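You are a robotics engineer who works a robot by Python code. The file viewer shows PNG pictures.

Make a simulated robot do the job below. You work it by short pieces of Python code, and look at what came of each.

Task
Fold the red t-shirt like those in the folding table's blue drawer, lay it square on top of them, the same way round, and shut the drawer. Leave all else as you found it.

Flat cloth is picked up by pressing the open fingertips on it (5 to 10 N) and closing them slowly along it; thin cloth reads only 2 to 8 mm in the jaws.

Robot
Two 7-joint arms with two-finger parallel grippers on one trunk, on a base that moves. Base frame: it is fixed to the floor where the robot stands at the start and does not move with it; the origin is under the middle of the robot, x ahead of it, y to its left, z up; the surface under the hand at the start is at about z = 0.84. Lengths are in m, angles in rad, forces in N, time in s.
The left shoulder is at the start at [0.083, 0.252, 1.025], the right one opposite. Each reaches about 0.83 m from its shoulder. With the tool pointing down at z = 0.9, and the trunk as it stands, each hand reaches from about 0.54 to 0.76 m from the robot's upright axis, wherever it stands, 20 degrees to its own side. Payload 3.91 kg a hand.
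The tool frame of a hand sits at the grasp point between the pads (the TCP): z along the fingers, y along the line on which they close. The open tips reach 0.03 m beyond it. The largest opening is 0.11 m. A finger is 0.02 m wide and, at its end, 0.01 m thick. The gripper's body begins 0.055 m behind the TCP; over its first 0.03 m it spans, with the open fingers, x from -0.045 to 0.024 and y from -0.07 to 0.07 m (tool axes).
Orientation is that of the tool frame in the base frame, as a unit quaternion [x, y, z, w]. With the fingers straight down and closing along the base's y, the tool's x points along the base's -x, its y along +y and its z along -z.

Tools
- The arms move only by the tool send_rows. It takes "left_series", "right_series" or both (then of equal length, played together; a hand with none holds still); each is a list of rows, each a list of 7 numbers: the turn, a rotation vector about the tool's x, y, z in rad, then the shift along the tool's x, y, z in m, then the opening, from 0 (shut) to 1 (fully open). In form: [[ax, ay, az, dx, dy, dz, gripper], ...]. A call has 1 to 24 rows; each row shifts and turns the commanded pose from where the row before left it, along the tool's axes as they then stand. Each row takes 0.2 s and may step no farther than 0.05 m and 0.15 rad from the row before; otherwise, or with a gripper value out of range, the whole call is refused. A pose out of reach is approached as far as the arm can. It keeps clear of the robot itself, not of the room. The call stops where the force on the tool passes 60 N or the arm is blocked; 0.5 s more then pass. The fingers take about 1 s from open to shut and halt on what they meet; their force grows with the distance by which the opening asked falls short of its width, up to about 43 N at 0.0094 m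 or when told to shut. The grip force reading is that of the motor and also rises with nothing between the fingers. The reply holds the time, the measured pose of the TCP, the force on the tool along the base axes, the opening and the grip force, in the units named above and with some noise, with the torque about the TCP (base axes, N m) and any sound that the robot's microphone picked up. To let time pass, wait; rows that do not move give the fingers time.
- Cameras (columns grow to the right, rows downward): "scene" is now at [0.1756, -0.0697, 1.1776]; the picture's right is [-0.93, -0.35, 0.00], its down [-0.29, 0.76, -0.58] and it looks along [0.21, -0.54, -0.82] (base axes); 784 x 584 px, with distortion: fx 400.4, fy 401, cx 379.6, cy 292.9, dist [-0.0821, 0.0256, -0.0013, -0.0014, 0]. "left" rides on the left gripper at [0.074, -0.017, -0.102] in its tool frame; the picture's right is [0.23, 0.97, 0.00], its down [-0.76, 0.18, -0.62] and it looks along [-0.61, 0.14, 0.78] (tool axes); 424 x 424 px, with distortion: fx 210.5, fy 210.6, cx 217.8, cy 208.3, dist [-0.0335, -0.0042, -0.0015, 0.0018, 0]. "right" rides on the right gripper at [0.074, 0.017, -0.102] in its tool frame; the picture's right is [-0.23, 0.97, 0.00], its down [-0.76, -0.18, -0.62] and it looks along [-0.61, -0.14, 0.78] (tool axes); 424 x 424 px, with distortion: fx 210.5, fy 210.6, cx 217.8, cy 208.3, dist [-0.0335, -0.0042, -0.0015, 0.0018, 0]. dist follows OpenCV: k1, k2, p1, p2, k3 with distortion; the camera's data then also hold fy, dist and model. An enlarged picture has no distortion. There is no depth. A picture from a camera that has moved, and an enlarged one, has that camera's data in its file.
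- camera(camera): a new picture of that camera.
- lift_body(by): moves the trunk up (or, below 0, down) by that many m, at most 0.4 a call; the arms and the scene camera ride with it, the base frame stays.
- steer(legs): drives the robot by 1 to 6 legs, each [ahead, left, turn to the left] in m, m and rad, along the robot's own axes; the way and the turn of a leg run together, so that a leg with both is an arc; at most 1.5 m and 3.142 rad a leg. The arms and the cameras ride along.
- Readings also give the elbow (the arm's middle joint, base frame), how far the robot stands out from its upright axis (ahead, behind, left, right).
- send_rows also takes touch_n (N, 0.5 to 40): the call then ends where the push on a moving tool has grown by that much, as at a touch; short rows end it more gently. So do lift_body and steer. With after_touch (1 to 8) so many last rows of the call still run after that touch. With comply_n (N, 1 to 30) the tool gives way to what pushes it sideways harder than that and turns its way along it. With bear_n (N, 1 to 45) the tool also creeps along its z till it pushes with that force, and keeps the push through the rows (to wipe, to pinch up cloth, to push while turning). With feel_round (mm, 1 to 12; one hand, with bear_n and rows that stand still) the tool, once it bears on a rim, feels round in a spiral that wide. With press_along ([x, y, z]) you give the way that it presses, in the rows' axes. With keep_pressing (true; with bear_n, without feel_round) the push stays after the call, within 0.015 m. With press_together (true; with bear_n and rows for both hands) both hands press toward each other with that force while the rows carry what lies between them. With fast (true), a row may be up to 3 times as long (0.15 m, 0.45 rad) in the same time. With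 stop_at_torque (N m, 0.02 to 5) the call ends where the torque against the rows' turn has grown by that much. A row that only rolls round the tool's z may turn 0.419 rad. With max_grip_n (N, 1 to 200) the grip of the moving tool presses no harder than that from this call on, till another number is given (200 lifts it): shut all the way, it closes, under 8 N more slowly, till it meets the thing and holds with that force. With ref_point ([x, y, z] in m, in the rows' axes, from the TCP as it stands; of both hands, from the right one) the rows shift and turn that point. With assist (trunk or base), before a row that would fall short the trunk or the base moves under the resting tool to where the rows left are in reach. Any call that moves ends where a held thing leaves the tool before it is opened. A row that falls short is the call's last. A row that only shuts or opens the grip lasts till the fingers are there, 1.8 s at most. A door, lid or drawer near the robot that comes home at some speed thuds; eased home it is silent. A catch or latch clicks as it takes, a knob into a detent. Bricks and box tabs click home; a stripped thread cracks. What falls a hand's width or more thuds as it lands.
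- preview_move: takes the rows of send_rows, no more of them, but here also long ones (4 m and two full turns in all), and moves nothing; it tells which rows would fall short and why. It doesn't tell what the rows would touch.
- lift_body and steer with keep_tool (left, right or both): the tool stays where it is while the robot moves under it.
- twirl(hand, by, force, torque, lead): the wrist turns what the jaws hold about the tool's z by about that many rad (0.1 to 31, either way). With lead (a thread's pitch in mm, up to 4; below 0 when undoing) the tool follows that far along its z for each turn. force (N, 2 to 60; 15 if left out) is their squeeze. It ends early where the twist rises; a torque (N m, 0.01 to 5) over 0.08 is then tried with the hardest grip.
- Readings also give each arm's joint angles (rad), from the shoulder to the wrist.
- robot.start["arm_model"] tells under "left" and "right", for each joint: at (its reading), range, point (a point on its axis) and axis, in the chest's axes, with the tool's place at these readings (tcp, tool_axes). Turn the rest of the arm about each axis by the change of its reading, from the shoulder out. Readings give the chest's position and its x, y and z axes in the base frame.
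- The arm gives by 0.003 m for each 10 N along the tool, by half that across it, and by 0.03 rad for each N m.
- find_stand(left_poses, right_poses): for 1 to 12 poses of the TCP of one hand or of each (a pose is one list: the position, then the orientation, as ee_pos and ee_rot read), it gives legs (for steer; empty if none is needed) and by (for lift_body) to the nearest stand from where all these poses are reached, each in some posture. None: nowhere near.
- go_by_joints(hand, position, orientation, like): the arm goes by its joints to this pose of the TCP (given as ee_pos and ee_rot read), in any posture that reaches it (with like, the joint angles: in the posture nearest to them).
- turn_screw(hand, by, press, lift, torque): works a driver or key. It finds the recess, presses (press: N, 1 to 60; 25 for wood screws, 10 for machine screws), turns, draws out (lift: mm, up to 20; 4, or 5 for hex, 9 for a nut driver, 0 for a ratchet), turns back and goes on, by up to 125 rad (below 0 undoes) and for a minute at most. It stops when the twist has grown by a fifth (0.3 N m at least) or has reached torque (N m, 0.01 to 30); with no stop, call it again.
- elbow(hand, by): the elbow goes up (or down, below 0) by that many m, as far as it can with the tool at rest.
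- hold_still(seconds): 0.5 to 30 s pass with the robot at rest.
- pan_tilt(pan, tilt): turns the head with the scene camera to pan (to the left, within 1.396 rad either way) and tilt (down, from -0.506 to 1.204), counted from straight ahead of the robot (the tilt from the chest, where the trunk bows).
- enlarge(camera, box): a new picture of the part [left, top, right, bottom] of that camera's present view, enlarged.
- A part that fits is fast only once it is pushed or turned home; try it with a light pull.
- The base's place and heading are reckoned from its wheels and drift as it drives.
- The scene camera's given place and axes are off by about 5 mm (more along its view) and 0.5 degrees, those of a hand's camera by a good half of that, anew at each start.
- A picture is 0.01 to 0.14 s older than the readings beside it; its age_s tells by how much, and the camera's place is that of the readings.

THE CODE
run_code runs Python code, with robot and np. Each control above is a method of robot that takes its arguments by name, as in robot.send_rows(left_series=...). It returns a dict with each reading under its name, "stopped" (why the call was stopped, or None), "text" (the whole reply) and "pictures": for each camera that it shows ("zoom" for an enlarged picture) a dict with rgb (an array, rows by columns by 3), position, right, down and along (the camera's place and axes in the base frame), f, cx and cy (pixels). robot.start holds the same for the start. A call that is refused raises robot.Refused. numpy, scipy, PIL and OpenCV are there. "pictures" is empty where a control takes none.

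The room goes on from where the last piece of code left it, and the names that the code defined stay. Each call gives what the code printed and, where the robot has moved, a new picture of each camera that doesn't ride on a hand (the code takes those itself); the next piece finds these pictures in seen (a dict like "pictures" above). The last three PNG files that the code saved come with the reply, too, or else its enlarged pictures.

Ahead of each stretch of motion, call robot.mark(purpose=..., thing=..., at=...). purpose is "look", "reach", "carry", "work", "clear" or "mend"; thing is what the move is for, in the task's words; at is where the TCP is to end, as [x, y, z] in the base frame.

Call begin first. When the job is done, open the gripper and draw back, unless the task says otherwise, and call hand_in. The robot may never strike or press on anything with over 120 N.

Request:
begin()

```text
The code runs in /workdir/runs/start0.
clock: 0.0
left_ee_pos: [0.4764, -0.0506, 0.9599]
left_ee_rot: [0.003, 1.0, -0.003, 0.001]
left_ft_force: [0.0, 0.0, 0.0]
left_wrist_torque: [0.0, 0.0, 0.0]
left_opening: 0.1099
left_grip_force: 0.1
left_joint angles: [2.395, 0.077, -1.468, 1.494, 1.785, -1.698, 1.438]
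left_elbow: [0.408, 0.248, 1.102]
right_ee_pos: [0.3934, -0.4493, 0.9732]
right_ee_rot: [-0.004, 1.0, -0.001, -0.001]
right_ft_force: [0.0, 0.0, 0.0]
right_wrist_torque: [0.0, 0.0, 0.0]
right_opening: 0.1099
right_grip_force: 0.1
right_joint angles: [2.754, 1.477, -1.745, 2.016, -1.34, 1.913, -2.574]
right_elbow: [0.1371, -0.5799, 1.054]
trunk travel left (down, up): [-0.285, 0.229]
robot x, y, heading: [0.0034, 0.0026, 0.002]
stands out: [0.52, 0.32, 0.32, 0.65]
chest position: [0.0664, 0.0001, 1.0365]
chest axes: [[0.8254, 0.0, -0.5646], [0.0, 1.0, 0.0], [0.5646, 0.0, 0.8254]]
head pan, tilt: [-1.208, 0.953]
at 0 s; pictures: scene
```

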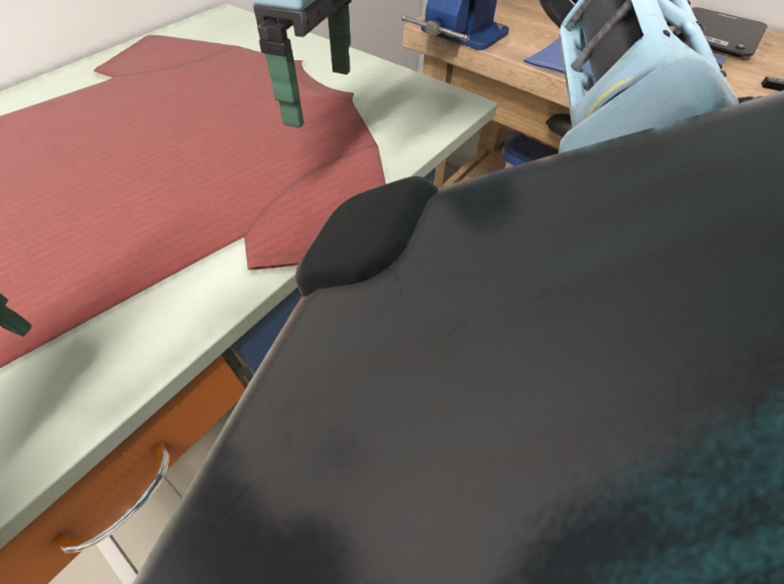

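```python
import numpy as np, cv2
from PIL import Image
print(robot.start.keys())
for k,v in robot.start.items():
    if k not in ('pictures',): print(k, v)
print({k:(v if k!='rgb' else v.shape) for k,v in robot.start['pictures']['scene'].items()})
def save(p,name):
    Image.fromarray(np.asarray(p['rgb']).astype(np.uint8)).save(name)
for c in ['left','right']:
    r=robot.camera(camera=c)
    p=r['pictures'][c]
    print({k:(v if k!='rgb' else v.shape) for k,v in p.items()})
    save(p,c+'.png')
```

```text
dict_keys(['stopped', 'text', 'clock', 'left_ee_pos', 'left_ee_rot', 'left_ft_force', 'left_wrist_torque', 'left_opening', 'left_grip_force', 'left_joint angles', 'left_elbow', 'right_ee_pos', 'right_ee_rot', 'right_ft_force', 'right_wrist_torque', 'right_opening', 'right_grip_force', 'right_joint angles', 'right_elbow', 'trunk travel left (down, up)', 'robot x, y, heading', 'stands out', 'chest position', 'chest axes', 'head pan, tilt', 'pictures', 'arm_model'])
stopped None
text clock: 0.0
left_ee_pos: [0.4764, -0.0506, 0.9599]
left_ee_rot: [0.003, 1.0, -0.003, 0.001]
left_ft_force: [0.0, 0.0, 0.0]
left_wrist_torque: [0.0, 0.0, 0.0]
left_opening: 0.1099
left_grip_force: 0.1
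left_joint angles: [2.395, 0.077, -1.468, 1.494, 1.785, -1.698, 1.438]
left_elbow: [0.408, 0.248, 1.102]
right_ee_pos: [0.3934, -0.4493, 0.9732]
right_ee_rot: [-0.004, 1.0, -0.001, -0.001]
right_ft_force: [0.0, 0.0, 0.0]
right_wrist_torque: [0.0, 0.0, 0.0]
right_opening: 0.1099
right_grip_force: 0.1
right_joint angles: [2.754, 1.477, -1.745, 2.016, -1.34, 1.913, -2.574]
right_elbow: [0.1371, -0.5799, 1.054]
trunk travel left (down, up): [-0.285, 0.229]
robot x, y, heading: [0.0034, 0.0026, 0.002]
stands out: [0.52, 0.32, 0.32, 0.65]
chest position: [0.0664, 0.0001, 1.0365]
chest axes: [[0.8254, 0.0, -0.5646], [0.0, 1.0, 0.0], [0.5646, 0.0, 0.8254]]
head pan, tilt: [-1.208, 0.953]
clock 0.0
left_ee_pos [0.4764, -0.0506, 0.9599]
left_ee_rot [0.003, 1.0, -0.003, 0.001]
left_ft_force [0.0, 0.0, 0.0]
left_wrist_torque [0.0, 0.0, 0.0]
left_opening 0.1099
left_grip_force 0.1
left_joint angles [2.395, 0.077, -1.468, 1.494, 1.785, -1.698, 1.438]
left_elbow [0.408, 0.248, 1.102]
right_ee_pos [0.3934, -0.4493, 0.9732]
right_ee_rot [-0.004, 1.0, -0.001, -0.001]
right_ft_force [0.0, 0.0, 0.0]
right_wrist_torque [0.0, 0.0, 0.0]
right_opening 0.1099
right_grip_force 0.1
right_joint angles [2.754, 1.477, -1.745, 2.016, -1.34, 1.913, -2.574]
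right_elbow [0.1371, -0.5799, 1.054]
trunk travel left (down, up) [-0.285, 0.229]
robot x, y, heading [0.0034, 0.0026, 0.002]
stands out [0.52, 0.32, 0.32, 0.65]
chest position [0.0664, 0.0001, 1.0365]
chest axes [[0.8254, 0.0, -0.5646], [0.0, 1.0, 0.0], [0.5646, 0.0, 0.8254]]
head pan, tilt [-1.208, 0.953]
arm_model {'left': {'at': [2.39529, 0.07732, -1.46835, 1.49383, 1.78565, -1.69803, 1.43763], 'range': [[-1.15192, 2.96706], [-0.40143, 2.56563], [-2.56563, 2.56563], [0.03491, 2.51327], [-2.86234, 2.86234], [-2.00713, 2.00713], [-3.00197, 3.00197]], 'point': [[0.02, 0.182, 0.0], [0.02, 0.252, 0.0], [0.0876, 0.2597, 0.0731], [0.2446, 0.248, 0.2474], [0.2678, 0.1559, 0.2869], [0.2739, -0.0494, 0.3248], [0.305, -0.0497, 0.2795]], 'axis': [[0.0, -1.0, 0.0], [-0.7342, 0.0, 0.679], [-0.6769, -0.0773, -0.732], [0.7357, -0.102, -0.6696], [-0.0292, 0.9829, -0.1818], [-0.8179, -0.1281, -0.5609], [-0.5662, 0.0065, 0.8242]], 'slides': [False, False, False, False, False, False, False], 'tcp': [0.3815, -0.0506, 0.1682], 'tool_axes': [[-0.8242, 0.0048, -0.5662], [0.0077, 1.0, -0.0027], [0.5662, -0.0065, -0.8242]]}, 'right': {'at': [2.75343, 1.47585, -1.7455, 2.01586, -1.34006, 1.91375, -2.57401], 'range': [[-1.15192, 2.96706], [-0.40143, 2.56563], [-2.56563, 2.56563], [0.03491, 2.51327], [-2.86234, 2.86234], [-2.00713, 2.00713], [-3.00197, 3.00197]], 'point': [[0.02, -0.182, 0.0], [0.02, -0.252, 0.0], [0.0236, -0.3514, 0.0088], [0.0479, -0.5805, 0.0544], [0.1014, -0.5558, 0.1386], [0.1985, -0.4487, 0.2894], [0.2295, -0.4489, 0.244]], 'axis': [[0.0, -1.0, 0.0], [0.9256, 0.0, -0.3785], [0.0359, -0.9955, 0.0877], [-0.846, 0.0165, 0.5329], [0.4647, 0.5128, 0.7219], [-0.448, 0.8394, -0.3079], [0.5631, -0.0026, -0.8264]], 'slides': [False, False, False, False, False, False, False], 'tcp':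 [0.3055, -0.4492, 0.1324], 'tool_axes': [[-0.8264, -0.0071, -0.563], [-0.0044, 1.0, -0.0062], [0.5631, -0.0026, -0.8264]]}}
{'position': array([ 0.1756, -0.0697,  1.1776]), 'right': array([-0.9349, -0.355 ,  0.    ]), 'down': array([-0.2894,  0.762 , -0.5794]), 'along': array([ 0.2057, -0.5416, -0.8151]), 'f': 400.4, 'cx': 379.6, 'cy': 292.9, 'fy': 401.0, 'dist': array([-0.0821,  0.0256, -0.0013, -0.0014,  0.    ]), 'model': 'radial', 'age_s': 0.041, 'rgb': (584, 784, 3)}
{'position': array([ 0.4027, -0.0661,  1.0624]), 'right': array([-0.2228,  0.9748, -0.0068]), 'down': array([0.7621, 0.1786, 0.6223]), 'along': array([ 0.6079,  0.1335, -0.7828]), 'f': 210.5, 'cx': 217.8, 'cy': 208.3, 'fy': 210.6, 'dist': array([-0.0335, -0.0042, -0.0015,  0.0018,  0.    ]), 'model': 'radial', 'age_s': 0.042, 'rgb': (424, 424, 3)}
{'position': array([ 0.3199, -0.4324,  1.0755]), 'right': array([ 0.2198,  0.9755, -0.0038]), 'down': array([ 0.7651, -0.17  ,  0.6211]), 'along': array([ 0.6052, -0.1394, -0.7837]), 'f': 210.5, 'cx': 217.8, 'cy': 208.3, 'fy': 210.6, 'dist': array([-0.0335, -0.0042, -0.0015,  0.0018,  0.    ]), 'model': 'radial', 'age_s': 0.031, 'rgb': (424, 424, 3)}
at 0 s; pictures: left.png, right.png
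```

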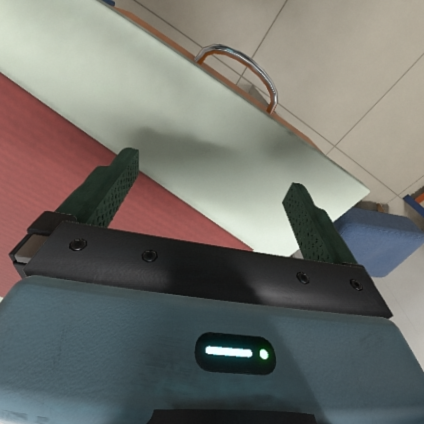

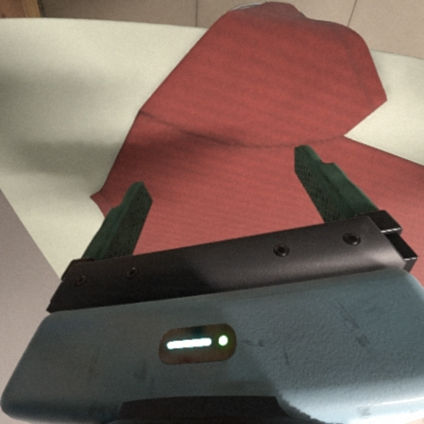

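```python
robot.mark(purpose="look", thing="red t-shirt and folding table", at=[0.4764,-0.0506,0.9599])
r=robot.pan_tilt(pan=-0.45, tilt=0.7)
print(r['text'])
p=r['pictures'].get('scene') or robot.camera(camera='scene')['pictures']['scene']
print({k:(v if k!='rgb' else v.shape) for k,v in p.items()})
P0=p
```

```text
clock: 1.5
left_ee_pos: [0.4763, -0.0506, 0.9599]
left_ee_rot: [0.003, 1.0, -0.003, 0.001]
left_ft_force: [-0.1, 0.1, 0.1]
left_wrist_torque: [-0.01, -0.01, -0.01]
left_opening: 0.1099
left_grip_force: 0.0
left_joint angles: [2.395, 0.077, -1.468, 1.494, 1.785, -1.698, 1.438]
left_elbow: [0.408, 0.248, 1.102]
right_ee_pos: [0.3934, -0.4493, 0.9732]
right_ee_rot: [-0.004, 1.0, -0.001, -0.001]
right_ft_force: [-0.1, 0.1, 0.0]
right_wrist_torque: [-0.01, -0.02, 0.0]
right_opening: 0.1099
right_grip_force: 0.0
right_joint angles: [2.754, 1.477, -1.745, 2.016, -1.34, 1.913, -2.574]
right_elbow: [0.1372, -0.5808, 1.0539]
trunk travel left (down, up): [-0.285, 0.229]
robot x, y, heading: [0.0034, 0.0026, 0.002]
stands out: [0.52, 0.32, 0.32, 0.65]
chest position: [0.0664, 0.0001, 1.0365]
chest axes: [[0.8254, 0.0, -0.5646], [0.0, 1.0, 0.0], [0.5646, 0.0, 0.8254]]
head pan, tilt: [-0.452, 0.702]
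{'position': array([ 0.2279, -0.0382,  1.198 ]), 'right': array([-0.4366, -0.8997,  0.    ]), 'down': array([-0.5807,  0.2818, -0.7638]), 'along': array([ 0.6872, -0.3335, -0.6455]), 'f': 400.4, 'cx': 379.6, 'cy': 292.9, 'fy': 401.0, 'dist': array([-0.0821,  0.0256, -0.0013, -0.0014,  0.    ]), 'model': 'radial', 'age_s': 0.045, 'rgb': (584, 784, 3)}
at 2 s; pictures: scene
```

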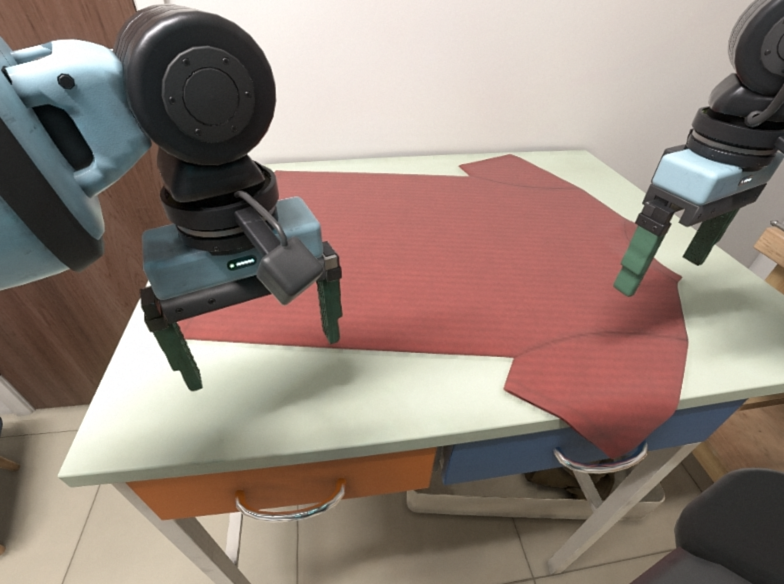

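```python
from scipy.spatial.transform import Rotation as Rot
def ray(p,u,v):
    K=np.array([[p['f'],0,p['cx']],[0,p.get('fy',p['f']),p['cy']],[0,0,1.]])
    d=np.asarray(p.get('dist',np.zeros(5)),float) if p.get('dist') is not None else np.zeros(5)
    x,y=cv2.undistortPointsIter(np.array([[[u,v]]],float),K,d,None,None,(cv2.TERM_CRITERIA_COUNT|cv2.TERM_CRITERIA_EPS,50,1e-9))[0,0]
    w=x*np.asarray(p['right'])+y*np.asarray(p['down'])+np.asarray(p['along'])
    return w/np.linalg.norm(w)
def onz(p,u,v,z):
    w=ray(p,u,v); o=np.asarray(p['position']); return o+w*(z-o[2])/w[2]
def proj(p,X):
    X=np.atleast_2d(X).astype(float)-np.asarray(p['position'])
    c=np.stack([X@np.asarray(p['right']),X@np.asarray(p['down']),X@np.asarray(p['along'])],1)
    K=np.array([[p['f'],0,p['cx']],[0,p.get('fy',p['f']),p['cy']],[0,0,1.]])
    d=np.asarray(p.get('dist',np.zeros(5)),float) if p.get('dist') is not None else np.zeros(5)
    return cv2.projectPoints(c,np.zeros(3),np.zeros(3),K,d)[0][:,0]
def tri(obs):
    A=np.zeros((3,3));b=np.zeros(3)
    for p,u,v in obs:
        w=ray(p,u,v);M=np.eye(3)-np.outer(w,w);A+=M;b+=M@np.asarray(p['position'])
    X=np.linalg.solve(A,b)
    return X,[np.round(proj(p,X)[0]-[u,v],1) for p,u,v in obs]
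np.set_printoptions(precision=4,suppress=True,linewidth=150)
S0=robot.start['pictures']['scene']
for n,(u,v) in dict(nl=(59,477),fr=(586,150),e1=(436,436),e2=(770,385),f1=(300,160),slv=(504,389),pit=(514,357),hem=(190,339),fslv=(512,154),fslv2=(459,166),fpit=(468,177),sh=(688,340),neck=(682,279)).items():
    print(n,onz(P0,u,v,0.84))
print(tri([(P0,504,389),(S0,248,268)]),tri([(P0,514,357),(S0,245,237)]),tri([(P0,586,150),(S0,226,4)]),tri([(P0,459,166),(S0,94,71)]))
for c,b in [('scene',[400,300,784,584]),('scene',[400,120,784,400])]:
    r=robot.enlarge(camera=c,box=b)
```

```text
nl [0.5002 0.1602 0.84  ]
fr [ 0.8826 -0.9359  0.84  ]
e1 [ 0.3889 -0.1781  0.84  ]
e2 [ 0.2657 -0.5544  0.84  ]
f1 [ 1.118  -0.2653  0.84  ]
slv [ 0.4037 -0.2745  0.84  ]
pit [ 0.4348 -0.3146  0.84  ]
hem [0.6318 0.0265 0.84  ]
fslv [ 0.9364 -0.7385  0.84  ]
fslv2 [ 0.9285 -0.5772  0.84  ]
fpit [ 0.8712 -0.5607  0.84  ]
sh [ 0.3547 -0.5343  0.84  ]
neck [ 0.4378 -0.6487  0.84  ]
(array([ 0.3967, -0.2651,  0.8545]), [array([ 0.1, -0.2]), array([-0. ,  0.2])]) (array([ 0.4318, -0.3103,  0.8445]), [array([-0.3,  0.4]), array([-0. , -0.5])]) (array([ 0.8618, -0.9072,  0.8511]), [array([-0.1,  0.1]), array([-0. , -0.2])]) (array([ 0.8903, -0.5477,  0.8594]), [array([-0. ,  0.1]), array([-0. , -0.1])])
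at 2 s; pictures: 007_zoom.png, 008_zoom.png
```

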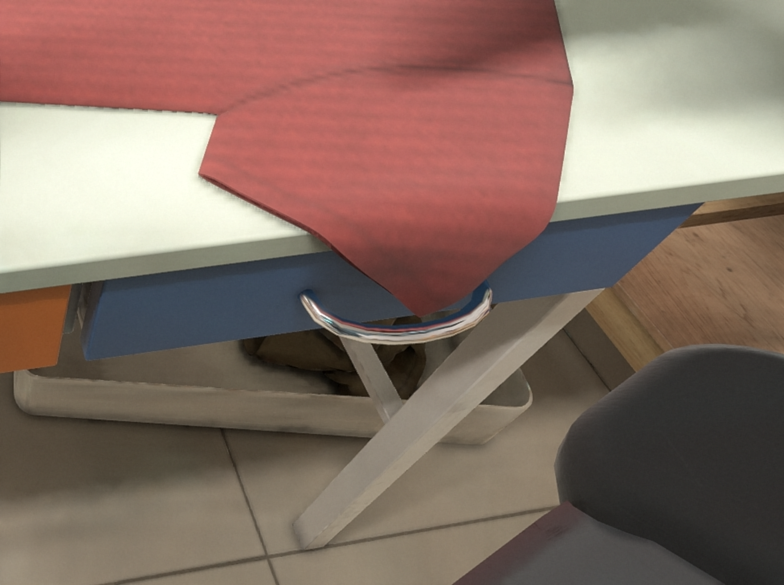

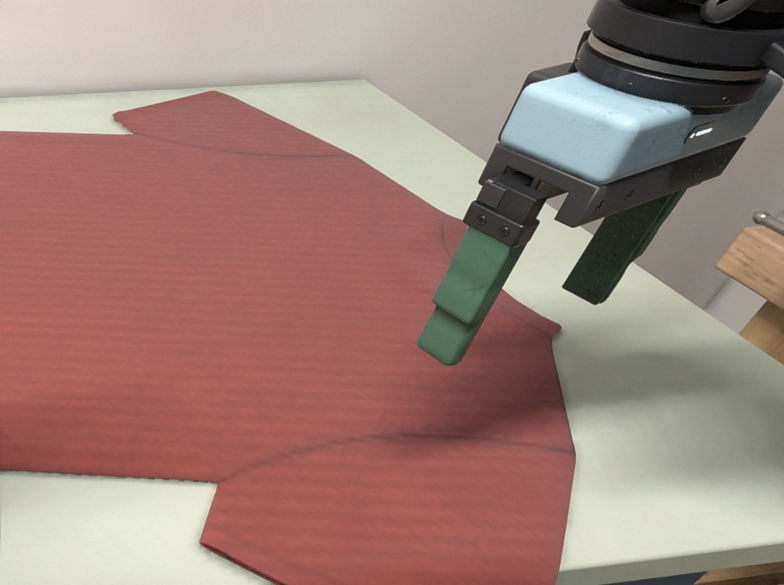

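```python
print(onz(S0,497,103,0.845), onz(S0,226,4,0.845))
robot.mark(purpose="look", thing="floor beside the folding table", at=[0.4764,-0.0506,0.9599])
r=robot.pan_tilt(pan=1.39, tilt=0.6)
P1=r['pictures']['scene']
```

```text
[ 0.2159 -0.7031  0.845 ] [ 0.8742 -0.9221  0.845 ]
Traceback (most recent call last):
  File "code4", line 4, in <module>
    P1=r['pictures']['scene']
       ~~~~~~~~~~~~~^^^^^^^^^
KeyError: 'scene'
at 4 s; pictures: scene
```

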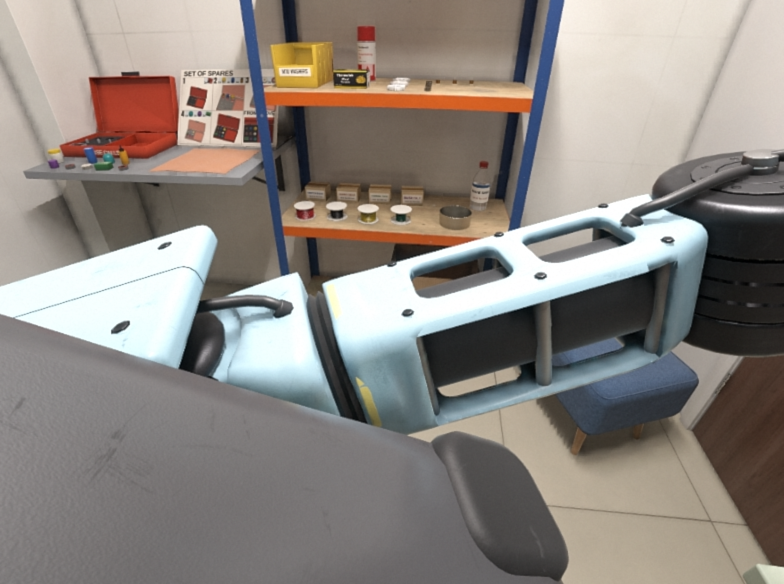

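```python
P1=seen['scene']
print(P1['position'],P1['along'])
for n,(u,v) in dict(stoolleg=(575,452),wallfloor=(668,420),corner=(120,262)).items():
    print(n,onz(P1,u,v,0.0))
for z in (0.75,0.9): print(onz(P1,24,172,z),onz(P1,243,180,z))
for z in (0.74,0.76,0.78): 
    print(z,onz(P0,556,452,z),onz(P0,645,447,z),onz(P0,241,499,z),onz(P0,343,486,z))
print(tri([(P0,241,499),(S0,68,543)]),tri([(P0,343,486),(S0,162,449)]),tri([(P0,436,448),(S0,222,356)]))
print(onz(P0,551,572,0))
```

```text
[0.1657 0.0899 1.2072] [ 0.1502  0.8123 -0.5636]
stoolleg [0.9743 0.7488 0.    ]
wallfloor [1.4034 0.7944 0.    ]
corner [-1.0407  2.4569  0.    ]
[-0.9509  1.8435  0.75  ] [-0.0579  1.53    0.75  ]
[-0.5846  1.2682  0.9   ] [0.0155 1.0575 0.9   ]
0.74 [ 0.3479 -0.3379  0.74  ] [ 0.2996 -0.4442  0.74  ] [0.4611 0.0212 0.74  ] [ 0.4263 -0.0881  0.74  ]
0.76 [ 0.3427 -0.3249  0.76  ] [ 0.2965 -0.4265  0.76  ] [0.4509 0.0186 0.76  ] [ 0.4176 -0.086   0.76  ]
0.78 [ 0.3374 -0.3118  0.78  ] [ 0.2934 -0.4087  0.78  ] [0.4407 0.016  0.78  ] [ 0.4089 -0.0838  0.78  ]
(array([0.4529, 0.0202, 0.7548]), [array([-0.7,  0.9]), array([ 0.2, -1.4])]) (array([ 0.4091, -0.0835,  0.7791]), [array([-0.3,  0.4]), array([ 0. , -0.5])]) (array([ 0.3893, -0.1814,  0.8131]), [array([ 0. , -0.1]), array([-0. ,  0.1])])
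[ 0.2914 -0.5679  0.    ]
at 4 s; pictures: none, as the robot has not moved
```

```python
print(onz(S0,403,42,0.85),onz(S0,560,115,0.85))
TH=-0.317
A=np.array([np.cos(TH),np.sin(TH),0]);L=np.array([-np.sin(TH),np.cos(TH),0]);Z=np.array([0,0,1.])
NL=np.array([0.5002,0.1602,0])
def T2B(a,l,z): return NL+a*A+l*L+z*Z
def B2T(X):
    X=np.asarray(X)-NL; return np.stack([X@A,X@L,X@Z],-1)
state=dict(robot.start)
def upd(r):
    for k,v in r.items():
        if k not in('pictures',): state[k]=v
    return r
def brief(r):
    print('t',r.get('clock'),'stopped:',r.get('stopped'))
    for h in('left','right'):
        if h+'_ee_pos' in r:
            print(' ',h,'T',B2T(r[h+'_ee_pos']),'F',r.get(h+'_ft_force'),'open',r.get(h+'_opening'),'grip',r.get(h+'_grip_force'),'q',r.get(h+'_joint angles'))
    ks=set(robot.start.keys())
    for k in r:
        if k not in ks: print('  ',k,r[k])
    print('  base',r.get('robot x, y, heading'),'chest',r.get('chest position'))
def leg_to(xy,th):
    x,y,h=state['robot x, y, heading']
    d=np.array([xy[0]-x,xy[1]-y]); c,s=np.cos(h),np.sin(h)
    d=np.array([c*d[0]+s*d[1],-s*d[0]+c*d[1]]); t=th-h
    if abs(t)>1e-4:
        V=np.array([[np.sin(t)/t,-(1-np.cos(t))/t],[(1-np.cos(t))/t,np.sin(t)/t]]); d=np.linalg.solve(V,d)
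    return [float(d[0]),float(d[1]),float(t)]
def cam(c='scene'):
    return robot.camera(camera=c)['pictures'][c]
robot.mark(purpose="reach", thing="blue drawer", at=[-0.10,-0.535,0.973])
upd(robot.pan_tilt(pan=-0.15, tilt=0.7))
r=upd(robot.steer(legs=[leg_to(T2B(-0.75,-0.40,0),TH)]))
print(r['text'])
```

```text
[ 0.4238 -0.8499  0.85  ] [ 0.1178 -0.6977  0.85  ]
clock: 8.4
left_ee_pos: [0.0891, -0.1849, 0.96]
left_ee_rot: [0.162, 0.987, -0.004, 0.0]
left_ft_force: [0.0, 0.1, -0.2]
left_wrist_torque: [-0.01, -0.01, 0.01]
left_opening: 0.1099
left_grip_force: 0.1
left_joint angles: [2.395, 0.077, -1.468, 1.494, 1.785, -1.698, 1.438]
left_elbow: [0.1191, 0.1202, 1.1019]
right_ee_pos: [-0.1156, -0.5369, 0.9733]
right_ee_rot: [0.156, 0.988, -0.001, -0.001]
right_ft_force: [0.0, 0.0, 0.0]
right_wrist_torque: [0.01, 0.0, 0.0]
right_opening: 0.1099
right_grip_force: 0.1
right_joint angles: [2.754, 1.477, -1.745, 2.016, -1.34, 1.915, -2.574]
right_elbow: [-0.4, -0.581, 1.054]
trunk travel left (down, up): [-0.285, 0.229]
robot x, y, heading: [-0.3464, 0.0128, -0.322]
stands out: [0.52, 0.32, 0.32, 0.65]
chest position: [-0.2839, -0.0075, 1.0364]
chest axes: [[0.7833, -0.2605, -0.5644], [0.3156, 0.9489, 0.0], [0.5355, -0.1781, 0.8255]]
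head pan, tilt: [-0.152, 0.698]
at 8 s; pictures: scene
```

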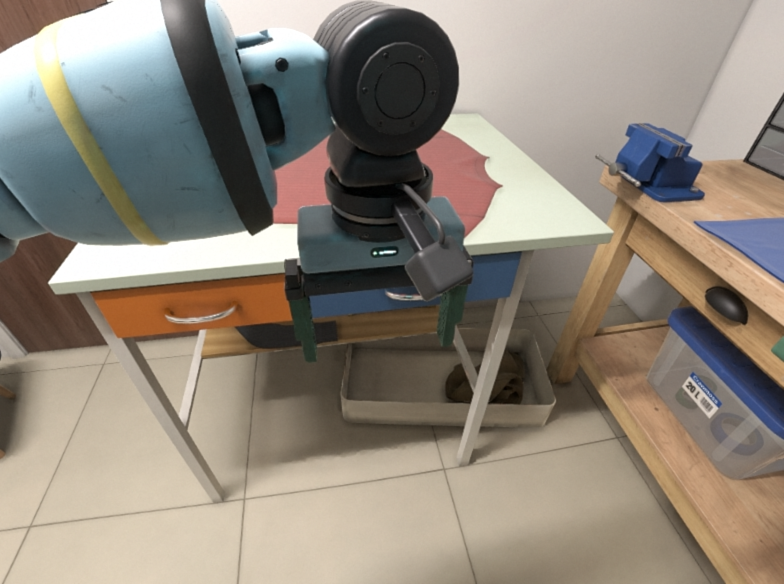

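```python
from scipy.spatial.transform import Slerp
def pose(h):
    return np.array(state[h+'_ee_pos'],float), Rot.from_quat(state[h+'_ee_rot'])
def Rxz(x,z):
    z=np.array(z,float);z/=np.linalg.norm(z);x=np.array(x,float);x-=z*(x@z);x/=np.linalg.norm(x)
    return Rot.from_matrix(np.stack([x,np.cross(z,x),z],1))
def Ryz(y,z):
    z=np.array(z,float);z/=np.linalg.norm(z);y=np.array(y,float);y-=z*(y@z);y/=np.linalg.norm(y)
    return Rot.from_matrix(np.stack([np.cross(y,z),y,z],1))
RD=Rxz(-A,-Z)
def rows_from(p0,R0,seq):
    rows=[];p,R=np.array(p0,float),R0
    for (q,Q,g) in seq:
        rows.append([float(v) for v in np.r_[(R.inv()*Q).as_rotvec(),R.inv().apply(q-p),np.clip(g,0,1)]]);p,R=np.array(q,float),Q
    return rows
def need(p,R,q,Q,step=0.045,ang=0.14):
    return max(1,int(np.ceil(max(np.linalg.norm(q-p)/step,(R.inv()*Q).magnitude()/ang)-1e-6)))
def interp(p,R,g0,q,Q,g1,n):
    s=Slerp([0,1],Rot.concatenate([R,Q]))
    return [(p+(q-p)*i/n,s(i/n),g0+(g1-g0)*i/n) for i in range(1,n+1)]
G={'left':1.0,'right':1.0}
def plan(wp,step=0.045,ang=0.14):
    # wp: {hand:[(pos,rot,grip),...]} equal lengths -> {hand: seq}
    hs=list(wp);cur={h:(*pose(h),G[h]) for h in hs};seq={h:[] for h in hs}
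    for i in range(len(wp[hs[0]])):
        n=max(need(cur[h][0],cur[h][1],wp[h][i][0],wp[h][i][1],step,ang) for h in hs)
        for h in hs:
            seq[h]+=interp(*cur[h],*wp[h][i],n);cur[h]=wp[h][i]
    return seq
def play(seq,preview=False,quiet=False,**kw):
    hs=list(seq);rows={h:rows_from(*pose(h),seq[h]) for h in hs};n=len(rows[hs[0]])
    if preview:
        r=robot.preview_move(**{h+'_series':rows[h] for h in hs});print(r['text']);return r
    for i in range(0,n,24):
        r=upd(robot.send_rows(**{h+'_series':rows[h][i:i+24] for h in hs},**kw))
        for h in hs:G[h]=rows[h][min(i+24,n)-1][6]
        if r['stopped']:break
    if not quiet: brief(r)
    return r
def go(wp,step=0.045,ang=0.14,**kw): return play(plan(wp,step,ang),**kw)
tgt=T2B(-0.28,-0.10,0.98)
go({'left':[(tgt,RD,1.0)]},preview=True)
robot.mark(purpose="clear", thing="view of the blue drawer", at=tgt.tolist())
r=go({'left':[(tgt,RD,1.0)]})
P2=cam()
robot.enlarge(camera='scene',box=[300,190,540,370])
```

```text
every row is in reach
t 10.4 stopped: None
  left T [-0.2798 -0.0999  0.9807] F [0.5, -0.2, 0.2] open 0.1099 grip 0.1 q [2.396, 1.018, -1.405, 1.89, 1.801, -1.866, 0.92]
  right T [-0.3679 -0.8546  0.9729] F [-0.1, -0.2, -0.6] open 0.1099 grip 0.0 q [2.754, 1.477, -1.745, 2.016, -1.339, 1.915, -2.574]
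   left joints allow a turn about the tool's z of [3.84, -2.094]
  base [-0.3467, 0.0128, -0.322] chest [-0.2839, -0.0077, 1.0359]
at 10 s; pictures: scene, 017_zoom.png
```

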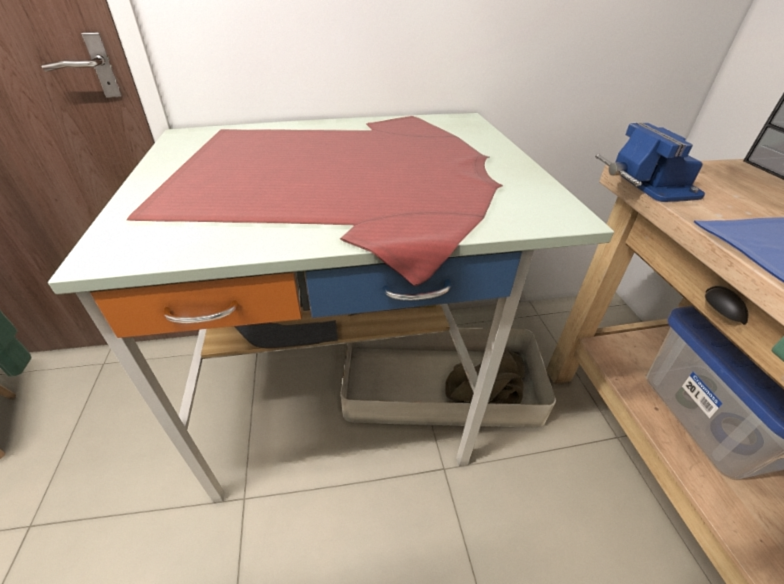

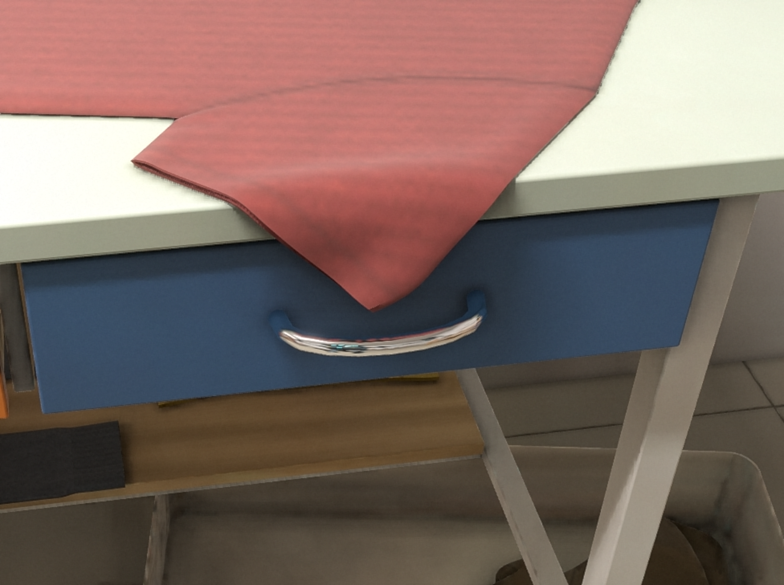

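```python
def t2(obs):
    X,e=tri(obs); return B2T(X),np.round(np.ravel(e),1)
for n,o in dict(nl=[(P0,59,477),(P2,50,283)],fr=[(P0,586,150),(P2,479,113)],nr=[(S0,497,103),(P2,613,231)],
  slv=[(P0,504,389),(P2,341,238)],pit=[(P0,514,357),(P2,354,225)],tip=[(P0,615,462),(P2,415,285)],
  hl=[(P0,556,452),(P2,387,291)],hr=[(P0,645,447),(P2,448,286)],hm=[(P0,600,469),(P2,416,297)],
  dbl=[(P0,444,484),(P2,312,317)],dbr=[(P0,707,440),(P2,510,297)],sh=[(P0,688,340),(P2,484,217)],neck=[(P0,682,279),(P2,502,186)],fs=[(P0,512,154),(P2,412,116)],fs2=[(P0,459,166),(P2,366,124)]).items():
    print(n,*t2(o))
for n,(u,v) in dict(nl=(50,283),nr=(613,231),fl=(165,129),fr=(479,113),hemn=(127,219),hemf=(220,130),pit=(354,225),fpit=(373,131),slv=(341,238),sh=(484,217),neckn=(502,186),neckf=(490,156),fs=(412,116),fs2=(366,124)).items():
    print(n,B2T(onz(P2,u,v,0.845)))
pr=cam('right');save(pr,'right.png')
robot.enlarge(camera='scene',box=[110,90,530,300])
```

```text
nl [0.0028 0.0048 0.8346] [-0.8  0.1  0.5  0. ]
fr [ 0.7108 -0.9265  0.8379] [ 0.  -0.1 -0.   0.1]
nr [ 0.0037 -0.9209  0.8376] [-0.1  0.4  0.2 -0.3]
slv [ 0.0424 -0.4422  0.8424] [ 0.2 -0.2 -0.1  0.1]
pit [ 0.0832 -0.4691  0.8421] [-0.7  0.8  0.5 -0.5]
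tip [-0.0339 -0.5529  0.7901] [-0. -0.  0.  0.]
hl [ 0.0055 -0.5145  0.7506] [-0.3  0.3  0.2 -0.2]
hr [-0.0121 -0.6183  0.7627] [-0.3  0.2  0.2 -0.2]
hm [-0.0228 -0.5581  0.7527] [ 1.1 -1.1 -0.7  0.8]
dbl [ 0.0064 -0.3802  0.7073] [-0.7  0.6  0.5 -0.4]
dbr [ 0.0051 -0.7539  0.7069] [-1.2  1.2  0.7 -1. ]
sh [ 0.0774 -0.7038  0.8407] [-0.2  0.2  0.1 -0.2]
neck [ 0.1901 -0.7845  0.8428] [ 0.1 -0.2 -0.1  0.2]
fs [ 0.6606 -0.7006  0.8523] [-0.3  0.6  0.2 -0.5]
fs2 [ 0.6144 -0.559   0.8489] [-0.2  0.3  0.1 -0.2]
nl [-0.012  -0.0065  0.845 ]
nr [-0.0079 -0.9097  0.845 ]
fl [0.6951 0.0046 0.845 ]
fr [ 0.6874 -0.9169  0.845 ]
hemn [ 0.168  -0.0614  0.845 ]
hemf [ 0.6495 -0.1558  0.845 ]
pit [ 0.0765 -0.4677  0.845 ]
fpit [ 0.5616 -0.5707  0.845 ]
slv [ 0.0386 -0.4422  0.845 ]
sh [ 0.0695 -0.6999  0.845 ]
neckn [ 0.1865 -0.7828  0.845 ]
neckf [ 0.3458 -0.8189  0.845 ]
fs [ 0.6809 -0.705   0.845 ]
fs2 [ 0.6248 -0.5599  0.845 ]
at 10 s; pictures: right.png
```

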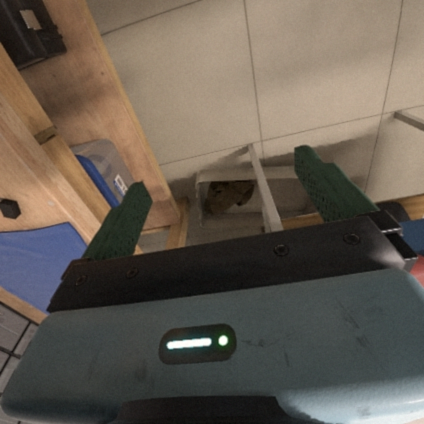

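```python
def prev(wp):
    rows={}
    for h in wp:
        rows[h+'_series']=rows_from(*pose(h),wp[h])
    r=robot.preview_move(**rows);return r['text']
for pitch in (15,30):
  for sx in (1,-1):
    ph=np.radians(pitch);z=np.cos(ph)*A-np.sin(ph)*Z
    R=Rxz(sx*L,z)
    print(pitch,sx,prev({'right':[(T2B(-0.14,-0.585,0.80),R,0.4),(T2B(-0.04,-0.585,0.762),R,0.4),(T2B(-0.2,-0.585,0.762),R,0.),(T2B(-0.3,-0.585,0.762),R,0.),(T2B(-0.38,-0.585,0.762),R,0.)]}))
# arm model
AM=robot.start['arm_model']
def fk_chest(h,q,allp=False):
    m=AM[h];Rm=np.eye(3);t=np.zeros(3);pts=[]
    for i in range(7):
        ax=np.array(m['axis'][i]);ax=ax/np.linalg.norm(ax);pt=np.array(m['point'][i])
        pts.append(Rm@pt+t)
        Ri=Rot.from_rotvec(ax*(q[i]-m['at'][i])).as_matrix()
        t=t+Rm@(pt-Ri@pt);Rm=Rm@Ri
    P=Rm@np.array(m['tcp'])+t;M=Rm@np.array(m['tool_axes']).T
    return (P,M,np.array(pts)) if allp else (P,M)
def fk(h,q):
    P,M,pts=fk_chest(h,q,True);C=np.array(state['chest axes']).T;c=np.array(state['chest position'])
    return C@P+c,C@M,pts@C.T+c
for h in('left','right'):
    P,M,pts=fk(h,state[h+'_joint angles']);print(P,state[h+'_ee_pos'],Rot.from_matrix(M).as_quat());print(B2T(pts))
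for a in (0.45,0.55,0.65):
    print(a,robot.find_stand(left_poses=[list(T2B(a,-0.17,0.87))+list(RD.as_quat())],right_poses=[list(T2B(a-0.12,-0.76,0.87))+list(RD.as_quat())])['text'])
```

```text
15 1 right hand would fall short: row 1, 2, 3, 4, 5 (row 1: joint 5 at its end (1 is at the shoulder); short by 0.081 m and 0.401 rad; the last pose is in reach with the trunk moved by 0.05 m; with assist the robot looks for a place from which the rows are in reach)
15 -1 right hand would fall short: row 1, 2, 3, 4, 5 (row 1: joint 3, 5 at its end (1 is at the shoulder); short by 0.055 m and 0.279 rad; the last pose is in reach with the trunk moved by 0.05 m; with assist the robot looks for a place from which the rows are in reach)
30 1 right hand would fall short: row 3, 4, 5 (row 3: joint 3, 5 at its end (1 is at the shoulder); short by 0.091 m and 0.017 rad; the last pose is in reach with the trunk moved by 0.05 m; with assist the robot looks for a place from which the rows are in reach)
30 -1 right hand would fall short: row 3, 4, 5 (row 3: joint 3, 5 at its end (1 is at the shoulder); short by 0.091 m and 0.017 rad; the last pose is in reach with the trunk moved by 0.05 m; with assist the robot looks for a place from which the rows are in reach)
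[0.2031 0.1525 0.9807] [0.2032, 0.1525, 0.9807] [ 0.1581  0.9874 -0.0007  0.0017]
[[-0.6754 -0.222   1.0246]
 [-0.6751 -0.152   1.0246]
 [-0.6236 -0.0673  1.0363]
 [-0.4802  0.1149  1.074 ]
 [-0.4013  0.0592  1.1095]
 [-0.2806 -0.0998  1.1708]
 [-0.2804 -0.0998  1.1158]]
[-0.116  -0.5372  0.9727] [-0.1158, -0.5371, 0.9729] [ 0.1566  0.9877 -0.0006 -0.0016]
[[-0.677  -0.586   1.0246]
 [-0.6773 -0.656   1.0246]
 [-0.6698 -0.7554  1.0297]
 [-0.6252 -0.9848  1.0535]
 [-0.5334 -0.9606  1.0929]
 [-0.3676 -0.8544  1.1627]
 [-0.3677 -0.8545  1.1077]]
0.45 legs: [[0.6, 0.0, 0.0], [0.0, 0.0, -0.262]]
by: 0.0
0.55 legs: [[0.675, 0.0, 0.0]]
by: 0.1
0.65 legs: None
by: None
at 10 s; pictures: scene
```

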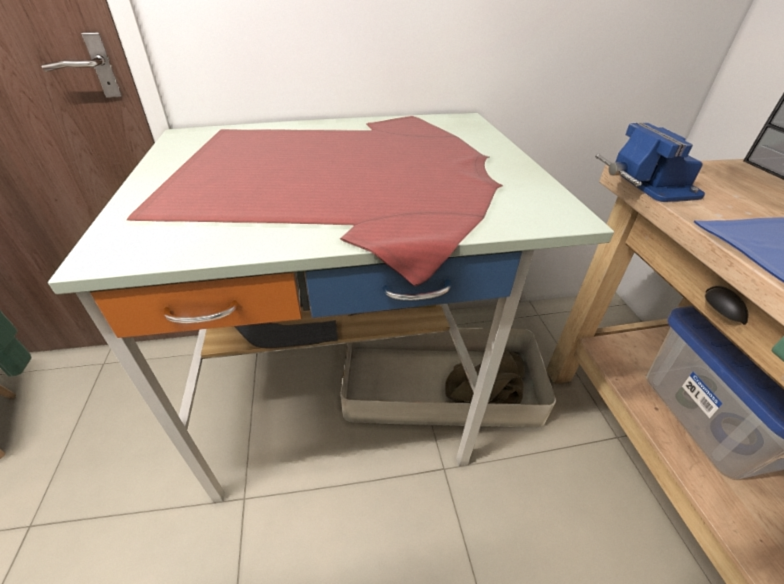

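```python
for z in (0.8,0.85,0.9): print(z,B2T(onz(P2,603,180,z)),B2T(onz(P2,783,297,z)))
print(t2([(P2,601,183),(S0,403,42)]), B2T(onz(P2,558,383,0)))
from scipy.optimize import least_squares
def ik(h,P,R,q0,w=0.02):
    rg=np.array(AM[h]['range']);q0=np.clip(q0,rg[:,0]+0.021,rg[:,1]-0.021)
    def f(q):
        p,M,_=fk(h,q)
        return np.r_[(p-P)*10,Rot.from_matrix(R.as_matrix().T@M).as_rotvec()*2,w*(q-q0)]
    s=least_squares(f,q0,bounds=(rg[:,0]+0.02,rg[:,1]-0.02));e=f(s.x)
    return s.x,np.linalg.norm(e[:3])/10,np.linalg.norm(e[3:6])/2
for pitch in (25,30,35,40):
  for sx in (1,-1):
    ph=np.radians(pitch);z=np.cos(ph)*A-np.sin(ph)*Z
    R=Rxz(sx*L,z)
    print(pitch,sx,prev({'right':[(T2B(-0.14,-0.585,0.80),R,0.4),(T2B(-0.04,-0.585,0.762),R,0.4)]+[(T2B(-0.04-0.05*i,-0.585,0.762),R,0.) for i in range(1,8)]}))
    if pitch==30:
        q=np.array(state['right_joint angles'])
        for P,Q,_ in interp(*pose('right'),0,T2B(-0.14,-0.585,0.80),R,0,5)+[(T2B(-0.04-0.08*i,-0.585,0.762),R,0.) for i in range(0,5)]:
            q,e1,e2=ik('right',P,Q,q);print('   ',q,round(e1,4),round(e2,3),B2T(fk('right',q)[2][3]))
```

```text
0.8 [ 0.2789 -1.0939  0.8   ] [-0.1699 -1.1377  0.8   ]
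0.85 [ 0.178  -1.0089  0.85  ] [-0.2144 -1.0472  0.85  ]
0.9 [ 0.0772 -0.9239  0.9   ] [-0.2588 -0.9567  0.9   ]
(array([ 0.3845, -1.1806,  0.7457]), array([ 1. , -2.3, -0.2,  3. ])) [ 0.2643 -1.2157  0.    ]
25 1 right hand would fall short: row 1, 2, 3, 4, 5, 6, 7, 8, 9 (row 1: joint 5 at its end (1 is at the shoulder); short by 0.043 m and 0.209 rad; the last pose is in reach with the trunk moved by 0.05 m; with assist the robot looks for a place from which the rows are in reach)
25 -1 right hand would fall short: row 1, 2, 3, 4, 5, 6, 7, 8, 9 (row 1: joint 3, 5 at its end (1 is at the shoulder); short by 0.017 m and 0.087 rad; the last pose is in reach with the trunk moved by 0.05 m; with assist the robot looks for a place from which the rows are in reach)
30 1 right hand would fall short: row 4, 5, 6, 7, 8, 9 (row 4: joint 3, 5 at its end (1 is at the shoulder); short by 0.026 m and 0.017 rad; the last pose is in reach with the trunk moved by 0.05 m; with assist the robot looks for a place from which the rows are in reach)
    [ 2.6712  1.4447 -1.7873  2.0804 -1.3786  1.5563 -2.2157] 0.0 0.0 [-0.6133 -0.9827  1.0528]
    [ 2.5608  1.3808 -1.8325  2.1575 -1.5689  1.1953 -1.7821] 0.0 0.0 [-0.5912 -0.9777  1.052 ]
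    [ 2.3809  1.2463 -1.8311  2.2026 -1.9963  0.9516 -1.1578] 0.0 0.0 [-0.5463 -0.9627  1.0448]
    [ 2.1137  1.0319 -1.728   2.1597 -2.5427  1.0068 -0.4804] 0.0 0.0 [-0.4828 -0.9273  1.0085]
    [ 2.4433  0.5552 -2.3365  1.9828 -2.8423  1.0907  0.5129] 0.0003 0.005 [-0.389  -0.8143  1.0836]
    [ 2.303   0.4113 -2.3204  1.5152 -2.8219  0.8108  0.4709] 0.0 0.0 [-0.364  -0.7703  1.0455]
    [ 2.4828  0.3588 -2.5456  1.8466 -2.8423  0.9899  0.7499] 0.0019 0.029 [-0.3679 -0.7585  1.0983]
    [ 2.5083  0.3901 -2.5456  2.1243 -2.8423  1.2274  0.7982] 0.0048 0.062 [-0.373  -0.7683  1.1051]
    [ 2.4816  0.3676 -2.5456  2.3644 -2.8423  1.4944  0.8866] 0.008 0.084 [-0.3686 -0.7612  1.0976]
    [ 2.3331  0.2436 -2.5456  2.4933 -2.8423  1.8323  1.0271] 0.0196 0.102 [-0.3508 -0.7213  1.0528]
30 -1 right hand would fall short: row 4, 5, 6, 7, 8, 9 (row 4: joint 3, 5 at its end (1 is at the shoulder); short by 0.026 m and 0.017 rad; the last pose is in reach with the trunk moved by 0.05 m; with assist the robot looks for a place from which the rows are in reach)
    [ 2.6683  1.3462 -1.7915  2.1588 -1.5634  1.7022 -2.6468] 0.0 0.0 [-0.5853 -0.9743  1.0677]
    [ 2.5668  1.1837 -1.8505  2.2356 -1.8562  1.5329 -2.6805] 0.0 0.0 [-0.5348 -0.9539  1.0756]
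    [ 2.4581  1.0059 -1.926   2.2347 -2.1987  1.4096 -2.712 ] 0.0 0.0 [-0.4818 -0.9229  1.0716]
    [ 2.3529  0.8321 -2.0111  2.1503 -2.5479  1.296  -2.7698] 0.0 0.0 [-0.4358 -0.8848  1.0561]
    [ 2.48    0.5231 -2.3896  1.9832 -2.8423  1.0767 -2.574 ] 0.0002 0.003 [-0.3868 -0.8058  1.0944]
    [ 2.332   0.3851 -2.3737  1.515  -2.8186  0.7979 -2.6181] 0.0 0.0 [-0.3621 -0.7631  1.0539]
    [ 2.483   0.3587 -2.5456  1.8465 -2.8423  0.9897 -2.3916] 0.0019 0.029 [-0.3679 -0.7584  1.0983]
    [ 2.5086  0.39   -2.5456  2.1243 -2.8423  1.2271 -2.3433] 0.0048 0.062 [-0.373  -0.7683  1.1051]
    [ 2.4819  0.3676 -2.5456  2.3644 -2.8423  1.4941 -2.255 ] 0.008 0.084 [-0.3687 -0.7612  1.0977]
    [ 2.3335  0.2435 -2.5456  2.4933 -2.8423  1.8319 -2.1146] 0.0196 0.101 [-0.3508 -0.7213  1.0529]
35 1 right hand would fall short: row 7, 8, 9 (row 7: joint 3, 5 at its end (1 is at the shoulder); short by 0.051 m and 0.017 rad; the last pose is in reach with the trunk moved by 0.1 m; with assist the robot looks for a place from which the rows are in reach)
35 -1 right hand would fall short: row 7, 8, 9 (row 7: joint 3, 5 at its end (1 is at the shoulder); short by 0.051 m and 0.017 rad; the last pose is in reach with the trunk moved by 0.1 m; with assist the robot looks for a place from which the rows are in reach)
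40 1 right hand would fall short: row 8, 9 (row 8: joint 3, 4, 5 at its end (1 is at the shoulder); short by 0.01 m and 0.0 rad; the last pose is in reach with the trunk moved by 0.1 m; with assist the robot looks for a place from which the rows are in reach)
40 -1 right hand would fall short: row 8, 9 (row 8: joint 3, 4, 5 at its end (1 is at the shoulder); short by 0.01 m and 0.0 rad; the last pose is in reach with the trunk moved by 0.1 m; with assist the robot looks for a place from which the rows are in reach)
at 10 s; pictures: scene
```

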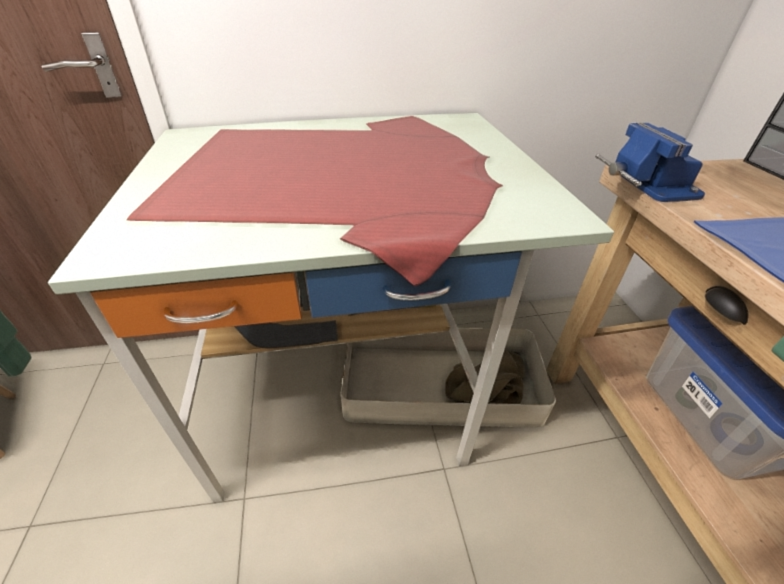

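```python
ph=np.radians(22);zH=np.cos(ph)*A-np.sin(ph)*Z
RH=Rxz(L,zH)
hb=T2B(-0.026,-0.582,0.755)
pre=hb-zH*0.13
q0=np.array(state['right_joint angles'])
for guess in ([2.0,0.9,-1.6,2.0,0.3,-1.0,-2.4],[1.4,0.9,-1.0,2.0,0.3,-1.0,-2.4],[1.0,0.7,-0.7,2.0,0.3,-1.0,-2.0]):
    q,e1,e2=ik('right',pre,RH,np.array(guess));print('pre',q,e1,e2,B2T(fk('right',q)[2][3]))
    for s in np.linspace(0,1,6): print('     ',B2T(fk('right',q0+(q-q0)*s)[0]))
    for i in range(5):
        q,e1,e2=ik('right',hb-zH*0.015-A*0.08*i,RH,q);print('   ',q,round(e1,4),round(e2,3),B2T(fk('right',q)[2][3]))
```

```text
pre [ 2.061   0.7224 -1.921   2.0193  0.0362 -1.2526 -2.8939] 3.5487495397036835e-06 6.314852688541653e-05 [-0.4126 -0.8561  0.9848]
      [-0.3682 -0.8547  0.9727]
      [-0.2993 -0.7078  0.9558]
      [-0.2471 -0.5898  0.9702]
      [-0.1843 -0.5354  0.9689]
      [-0.1339 -0.5408  0.9079]
      [-0.1465 -0.582   0.8037]
    [ 1.9985  0.5424 -1.907   1.5211  0.0375 -0.9402 -2.8787] 0.0 0.0 [-0.3844 -0.8048  0.9633]
    [ 1.9817  0.6629 -1.9307  1.85   -0.036  -1.1604 -2.8476] 0.0 0.0 [-0.4055 -0.8399  0.9615]
    [ 1.9418  0.7424 -1.9693  2.1226 -0.1212 -1.3722 -2.8277] 0.0 0.0 [-0.4238 -0.8617  0.9532]
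    [ 1.8724  0.7791 -2.029   2.3514 -0.237  -1.5931 -2.8199] 0.0 0.0 [-0.4377 -0.8717  0.9366]
    [ 1.7982  0.7103 -2.1796  2.4933 -0.4066 -1.8683 -2.7773] 0.0087 0.026 [-0.4344 -0.8554  0.9108]
pre [ 1.96    0.7447 -1.798   2.0193  0.0171 -1.2549 -2.982 ] 9.102744899401175e-06 0.00019002513949085574 [-0.4209 -0.8612  0.9625]
      [-0.3682 -0.8547  0.9727]
      [-0.2986 -0.7083  0.9567]
      [-0.2459 -0.5906  0.9734]
      [-0.183  -0.5374  0.9751]
      [-0.1321 -0.5437  0.9143]
      [-0.1465 -0.582   0.8037]
    [ 1.9209  0.5612 -1.7888  1.5211  0.0188 -0.9423 -2.9702] 0.0 0.0 [-0.3915 -0.8096  0.9446]
    [ 1.8895  0.6851 -1.8106  1.85   -0.0559 -1.1567 -2.9358] 0.0 0.0 [-0.4148 -0.8452  0.9409]
    [ 1.8396  0.7687 -1.8484  2.1226 -0.1445 -1.361  -2.9133] 0.0 0.0 [-0.4357 -0.8677  0.9323]
    [ 1.7643  0.8111 -1.9097  2.3514 -0.2668 -1.5712 -2.9049] 0.0 0.0 [-0.4528 -0.8788  0.9165]
    [ 1.6879  0.7606 -2.0629  2.4933 -0.4571 -1.8255 -2.8738] 0.0087 0.026 [-0.4551 -0.8672  0.8915]
pre [ 1.9598  0.7447 -1.7978  2.0193  0.0169 -1.2549 -2.982 ] 1.63918868231682e-05 0.0002903706540776973 [-0.4209 -0.8612  0.9624]
      [-0.3682 -0.8547  0.9727]
      [-0.2986 -0.7083  0.9567]
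      [-0.2459 -0.5906  0.9734]
      [-0.183  -0.5374  0.9751]
      [-0.1321 -0.5437  0.9143]
      [-0.1465 -0.582   0.8037]
    [ 1.9209  0.5612 -1.7887  1.5211  0.0188 -0.9423 -2.9703] 0.0 0.0 [-0.3915 -0.8096  0.9446]
    [ 1.8894  0.6852 -1.8104  1.85   -0.0559 -1.1567 -2.9359] 0.0 0.0 [-0.4148 -0.8452  0.9409]
    [ 1.8394  0.7687 -1.8482  2.1226 -0.1446 -1.361  -2.9134] 0.0 0.0 [-0.4357 -0.8677  0.9323]
    [ 1.7641  0.8111 -1.9095  2.3514 -0.2668 -1.5711 -2.905 ] 0.0 0.0 [-0.4529 -0.8788  0.9165]
    [ 1.6878  0.7606 -2.0628  2.4933 -0.4571 -1.8255 -2.8739] 0.0087 0.026 [-0.4552 -0.8672  0.8915]
at 10 s; pictures: none, as the robot has not moved
```

```python
RH=Rxz(-L,zH)
q,e1,e2=ik('right',pre,RH,np.array([2.0,0.75,-1.85,2.02,0.04,-1.25,0.25]));print(q,e1,e2)
for s in np.linspace(0,1,6): print('     ',B2T(fk('right',q0+(q-q0)*s)[0]))
robot.mark(purpose="reach", thing="blue drawer's handle", at=hb.tolist())
r=upd(robot.go_by_joints(hand='right',position=pre.tolist(),orientation=RH.as_quat().tolist(),like=q.tolist()));brief(r)
pr=cam('right');save(pr,'right.png')
robot.enlarge(camera='right',box=[110,60,320,270])
```

```text
[ 2.0163  0.7335 -1.866   2.0193  0.028  -1.2539  0.2076] 2.1200747818245366e-07 4.439042365360128e-06
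      [-0.3682 -0.8547  0.9727]
      [-0.2989 -0.708   0.9563]
      [-0.2464 -0.5902  0.9718]
      [-0.1836 -0.5365  0.9718]
      [-0.133  -0.5423  0.9109]
      [-0.1465 -0.582   0.8037]
t 15.6 stopped: None
  left T [-0.2802 -0.0998  0.9804] F [0.2, -0.1, 0.3] open 0.1099 grip 0.0 q [2.395, 1.018, -1.407, 1.892, 1.799, -1.866, 0.922]
  right T [-0.1468 -0.5816  0.8035] F [0.1, 0.1, 0.1] open 0.1099 grip 0.1 q [1.948, 0.745, -1.785, 2.019, 0.016, -1.258, 0.154]
  base [-0.3467, 0.0128, -0.322] chest [-0.284, -0.0075, 1.0365]
at 16 s; pictures: scene, right.png
```

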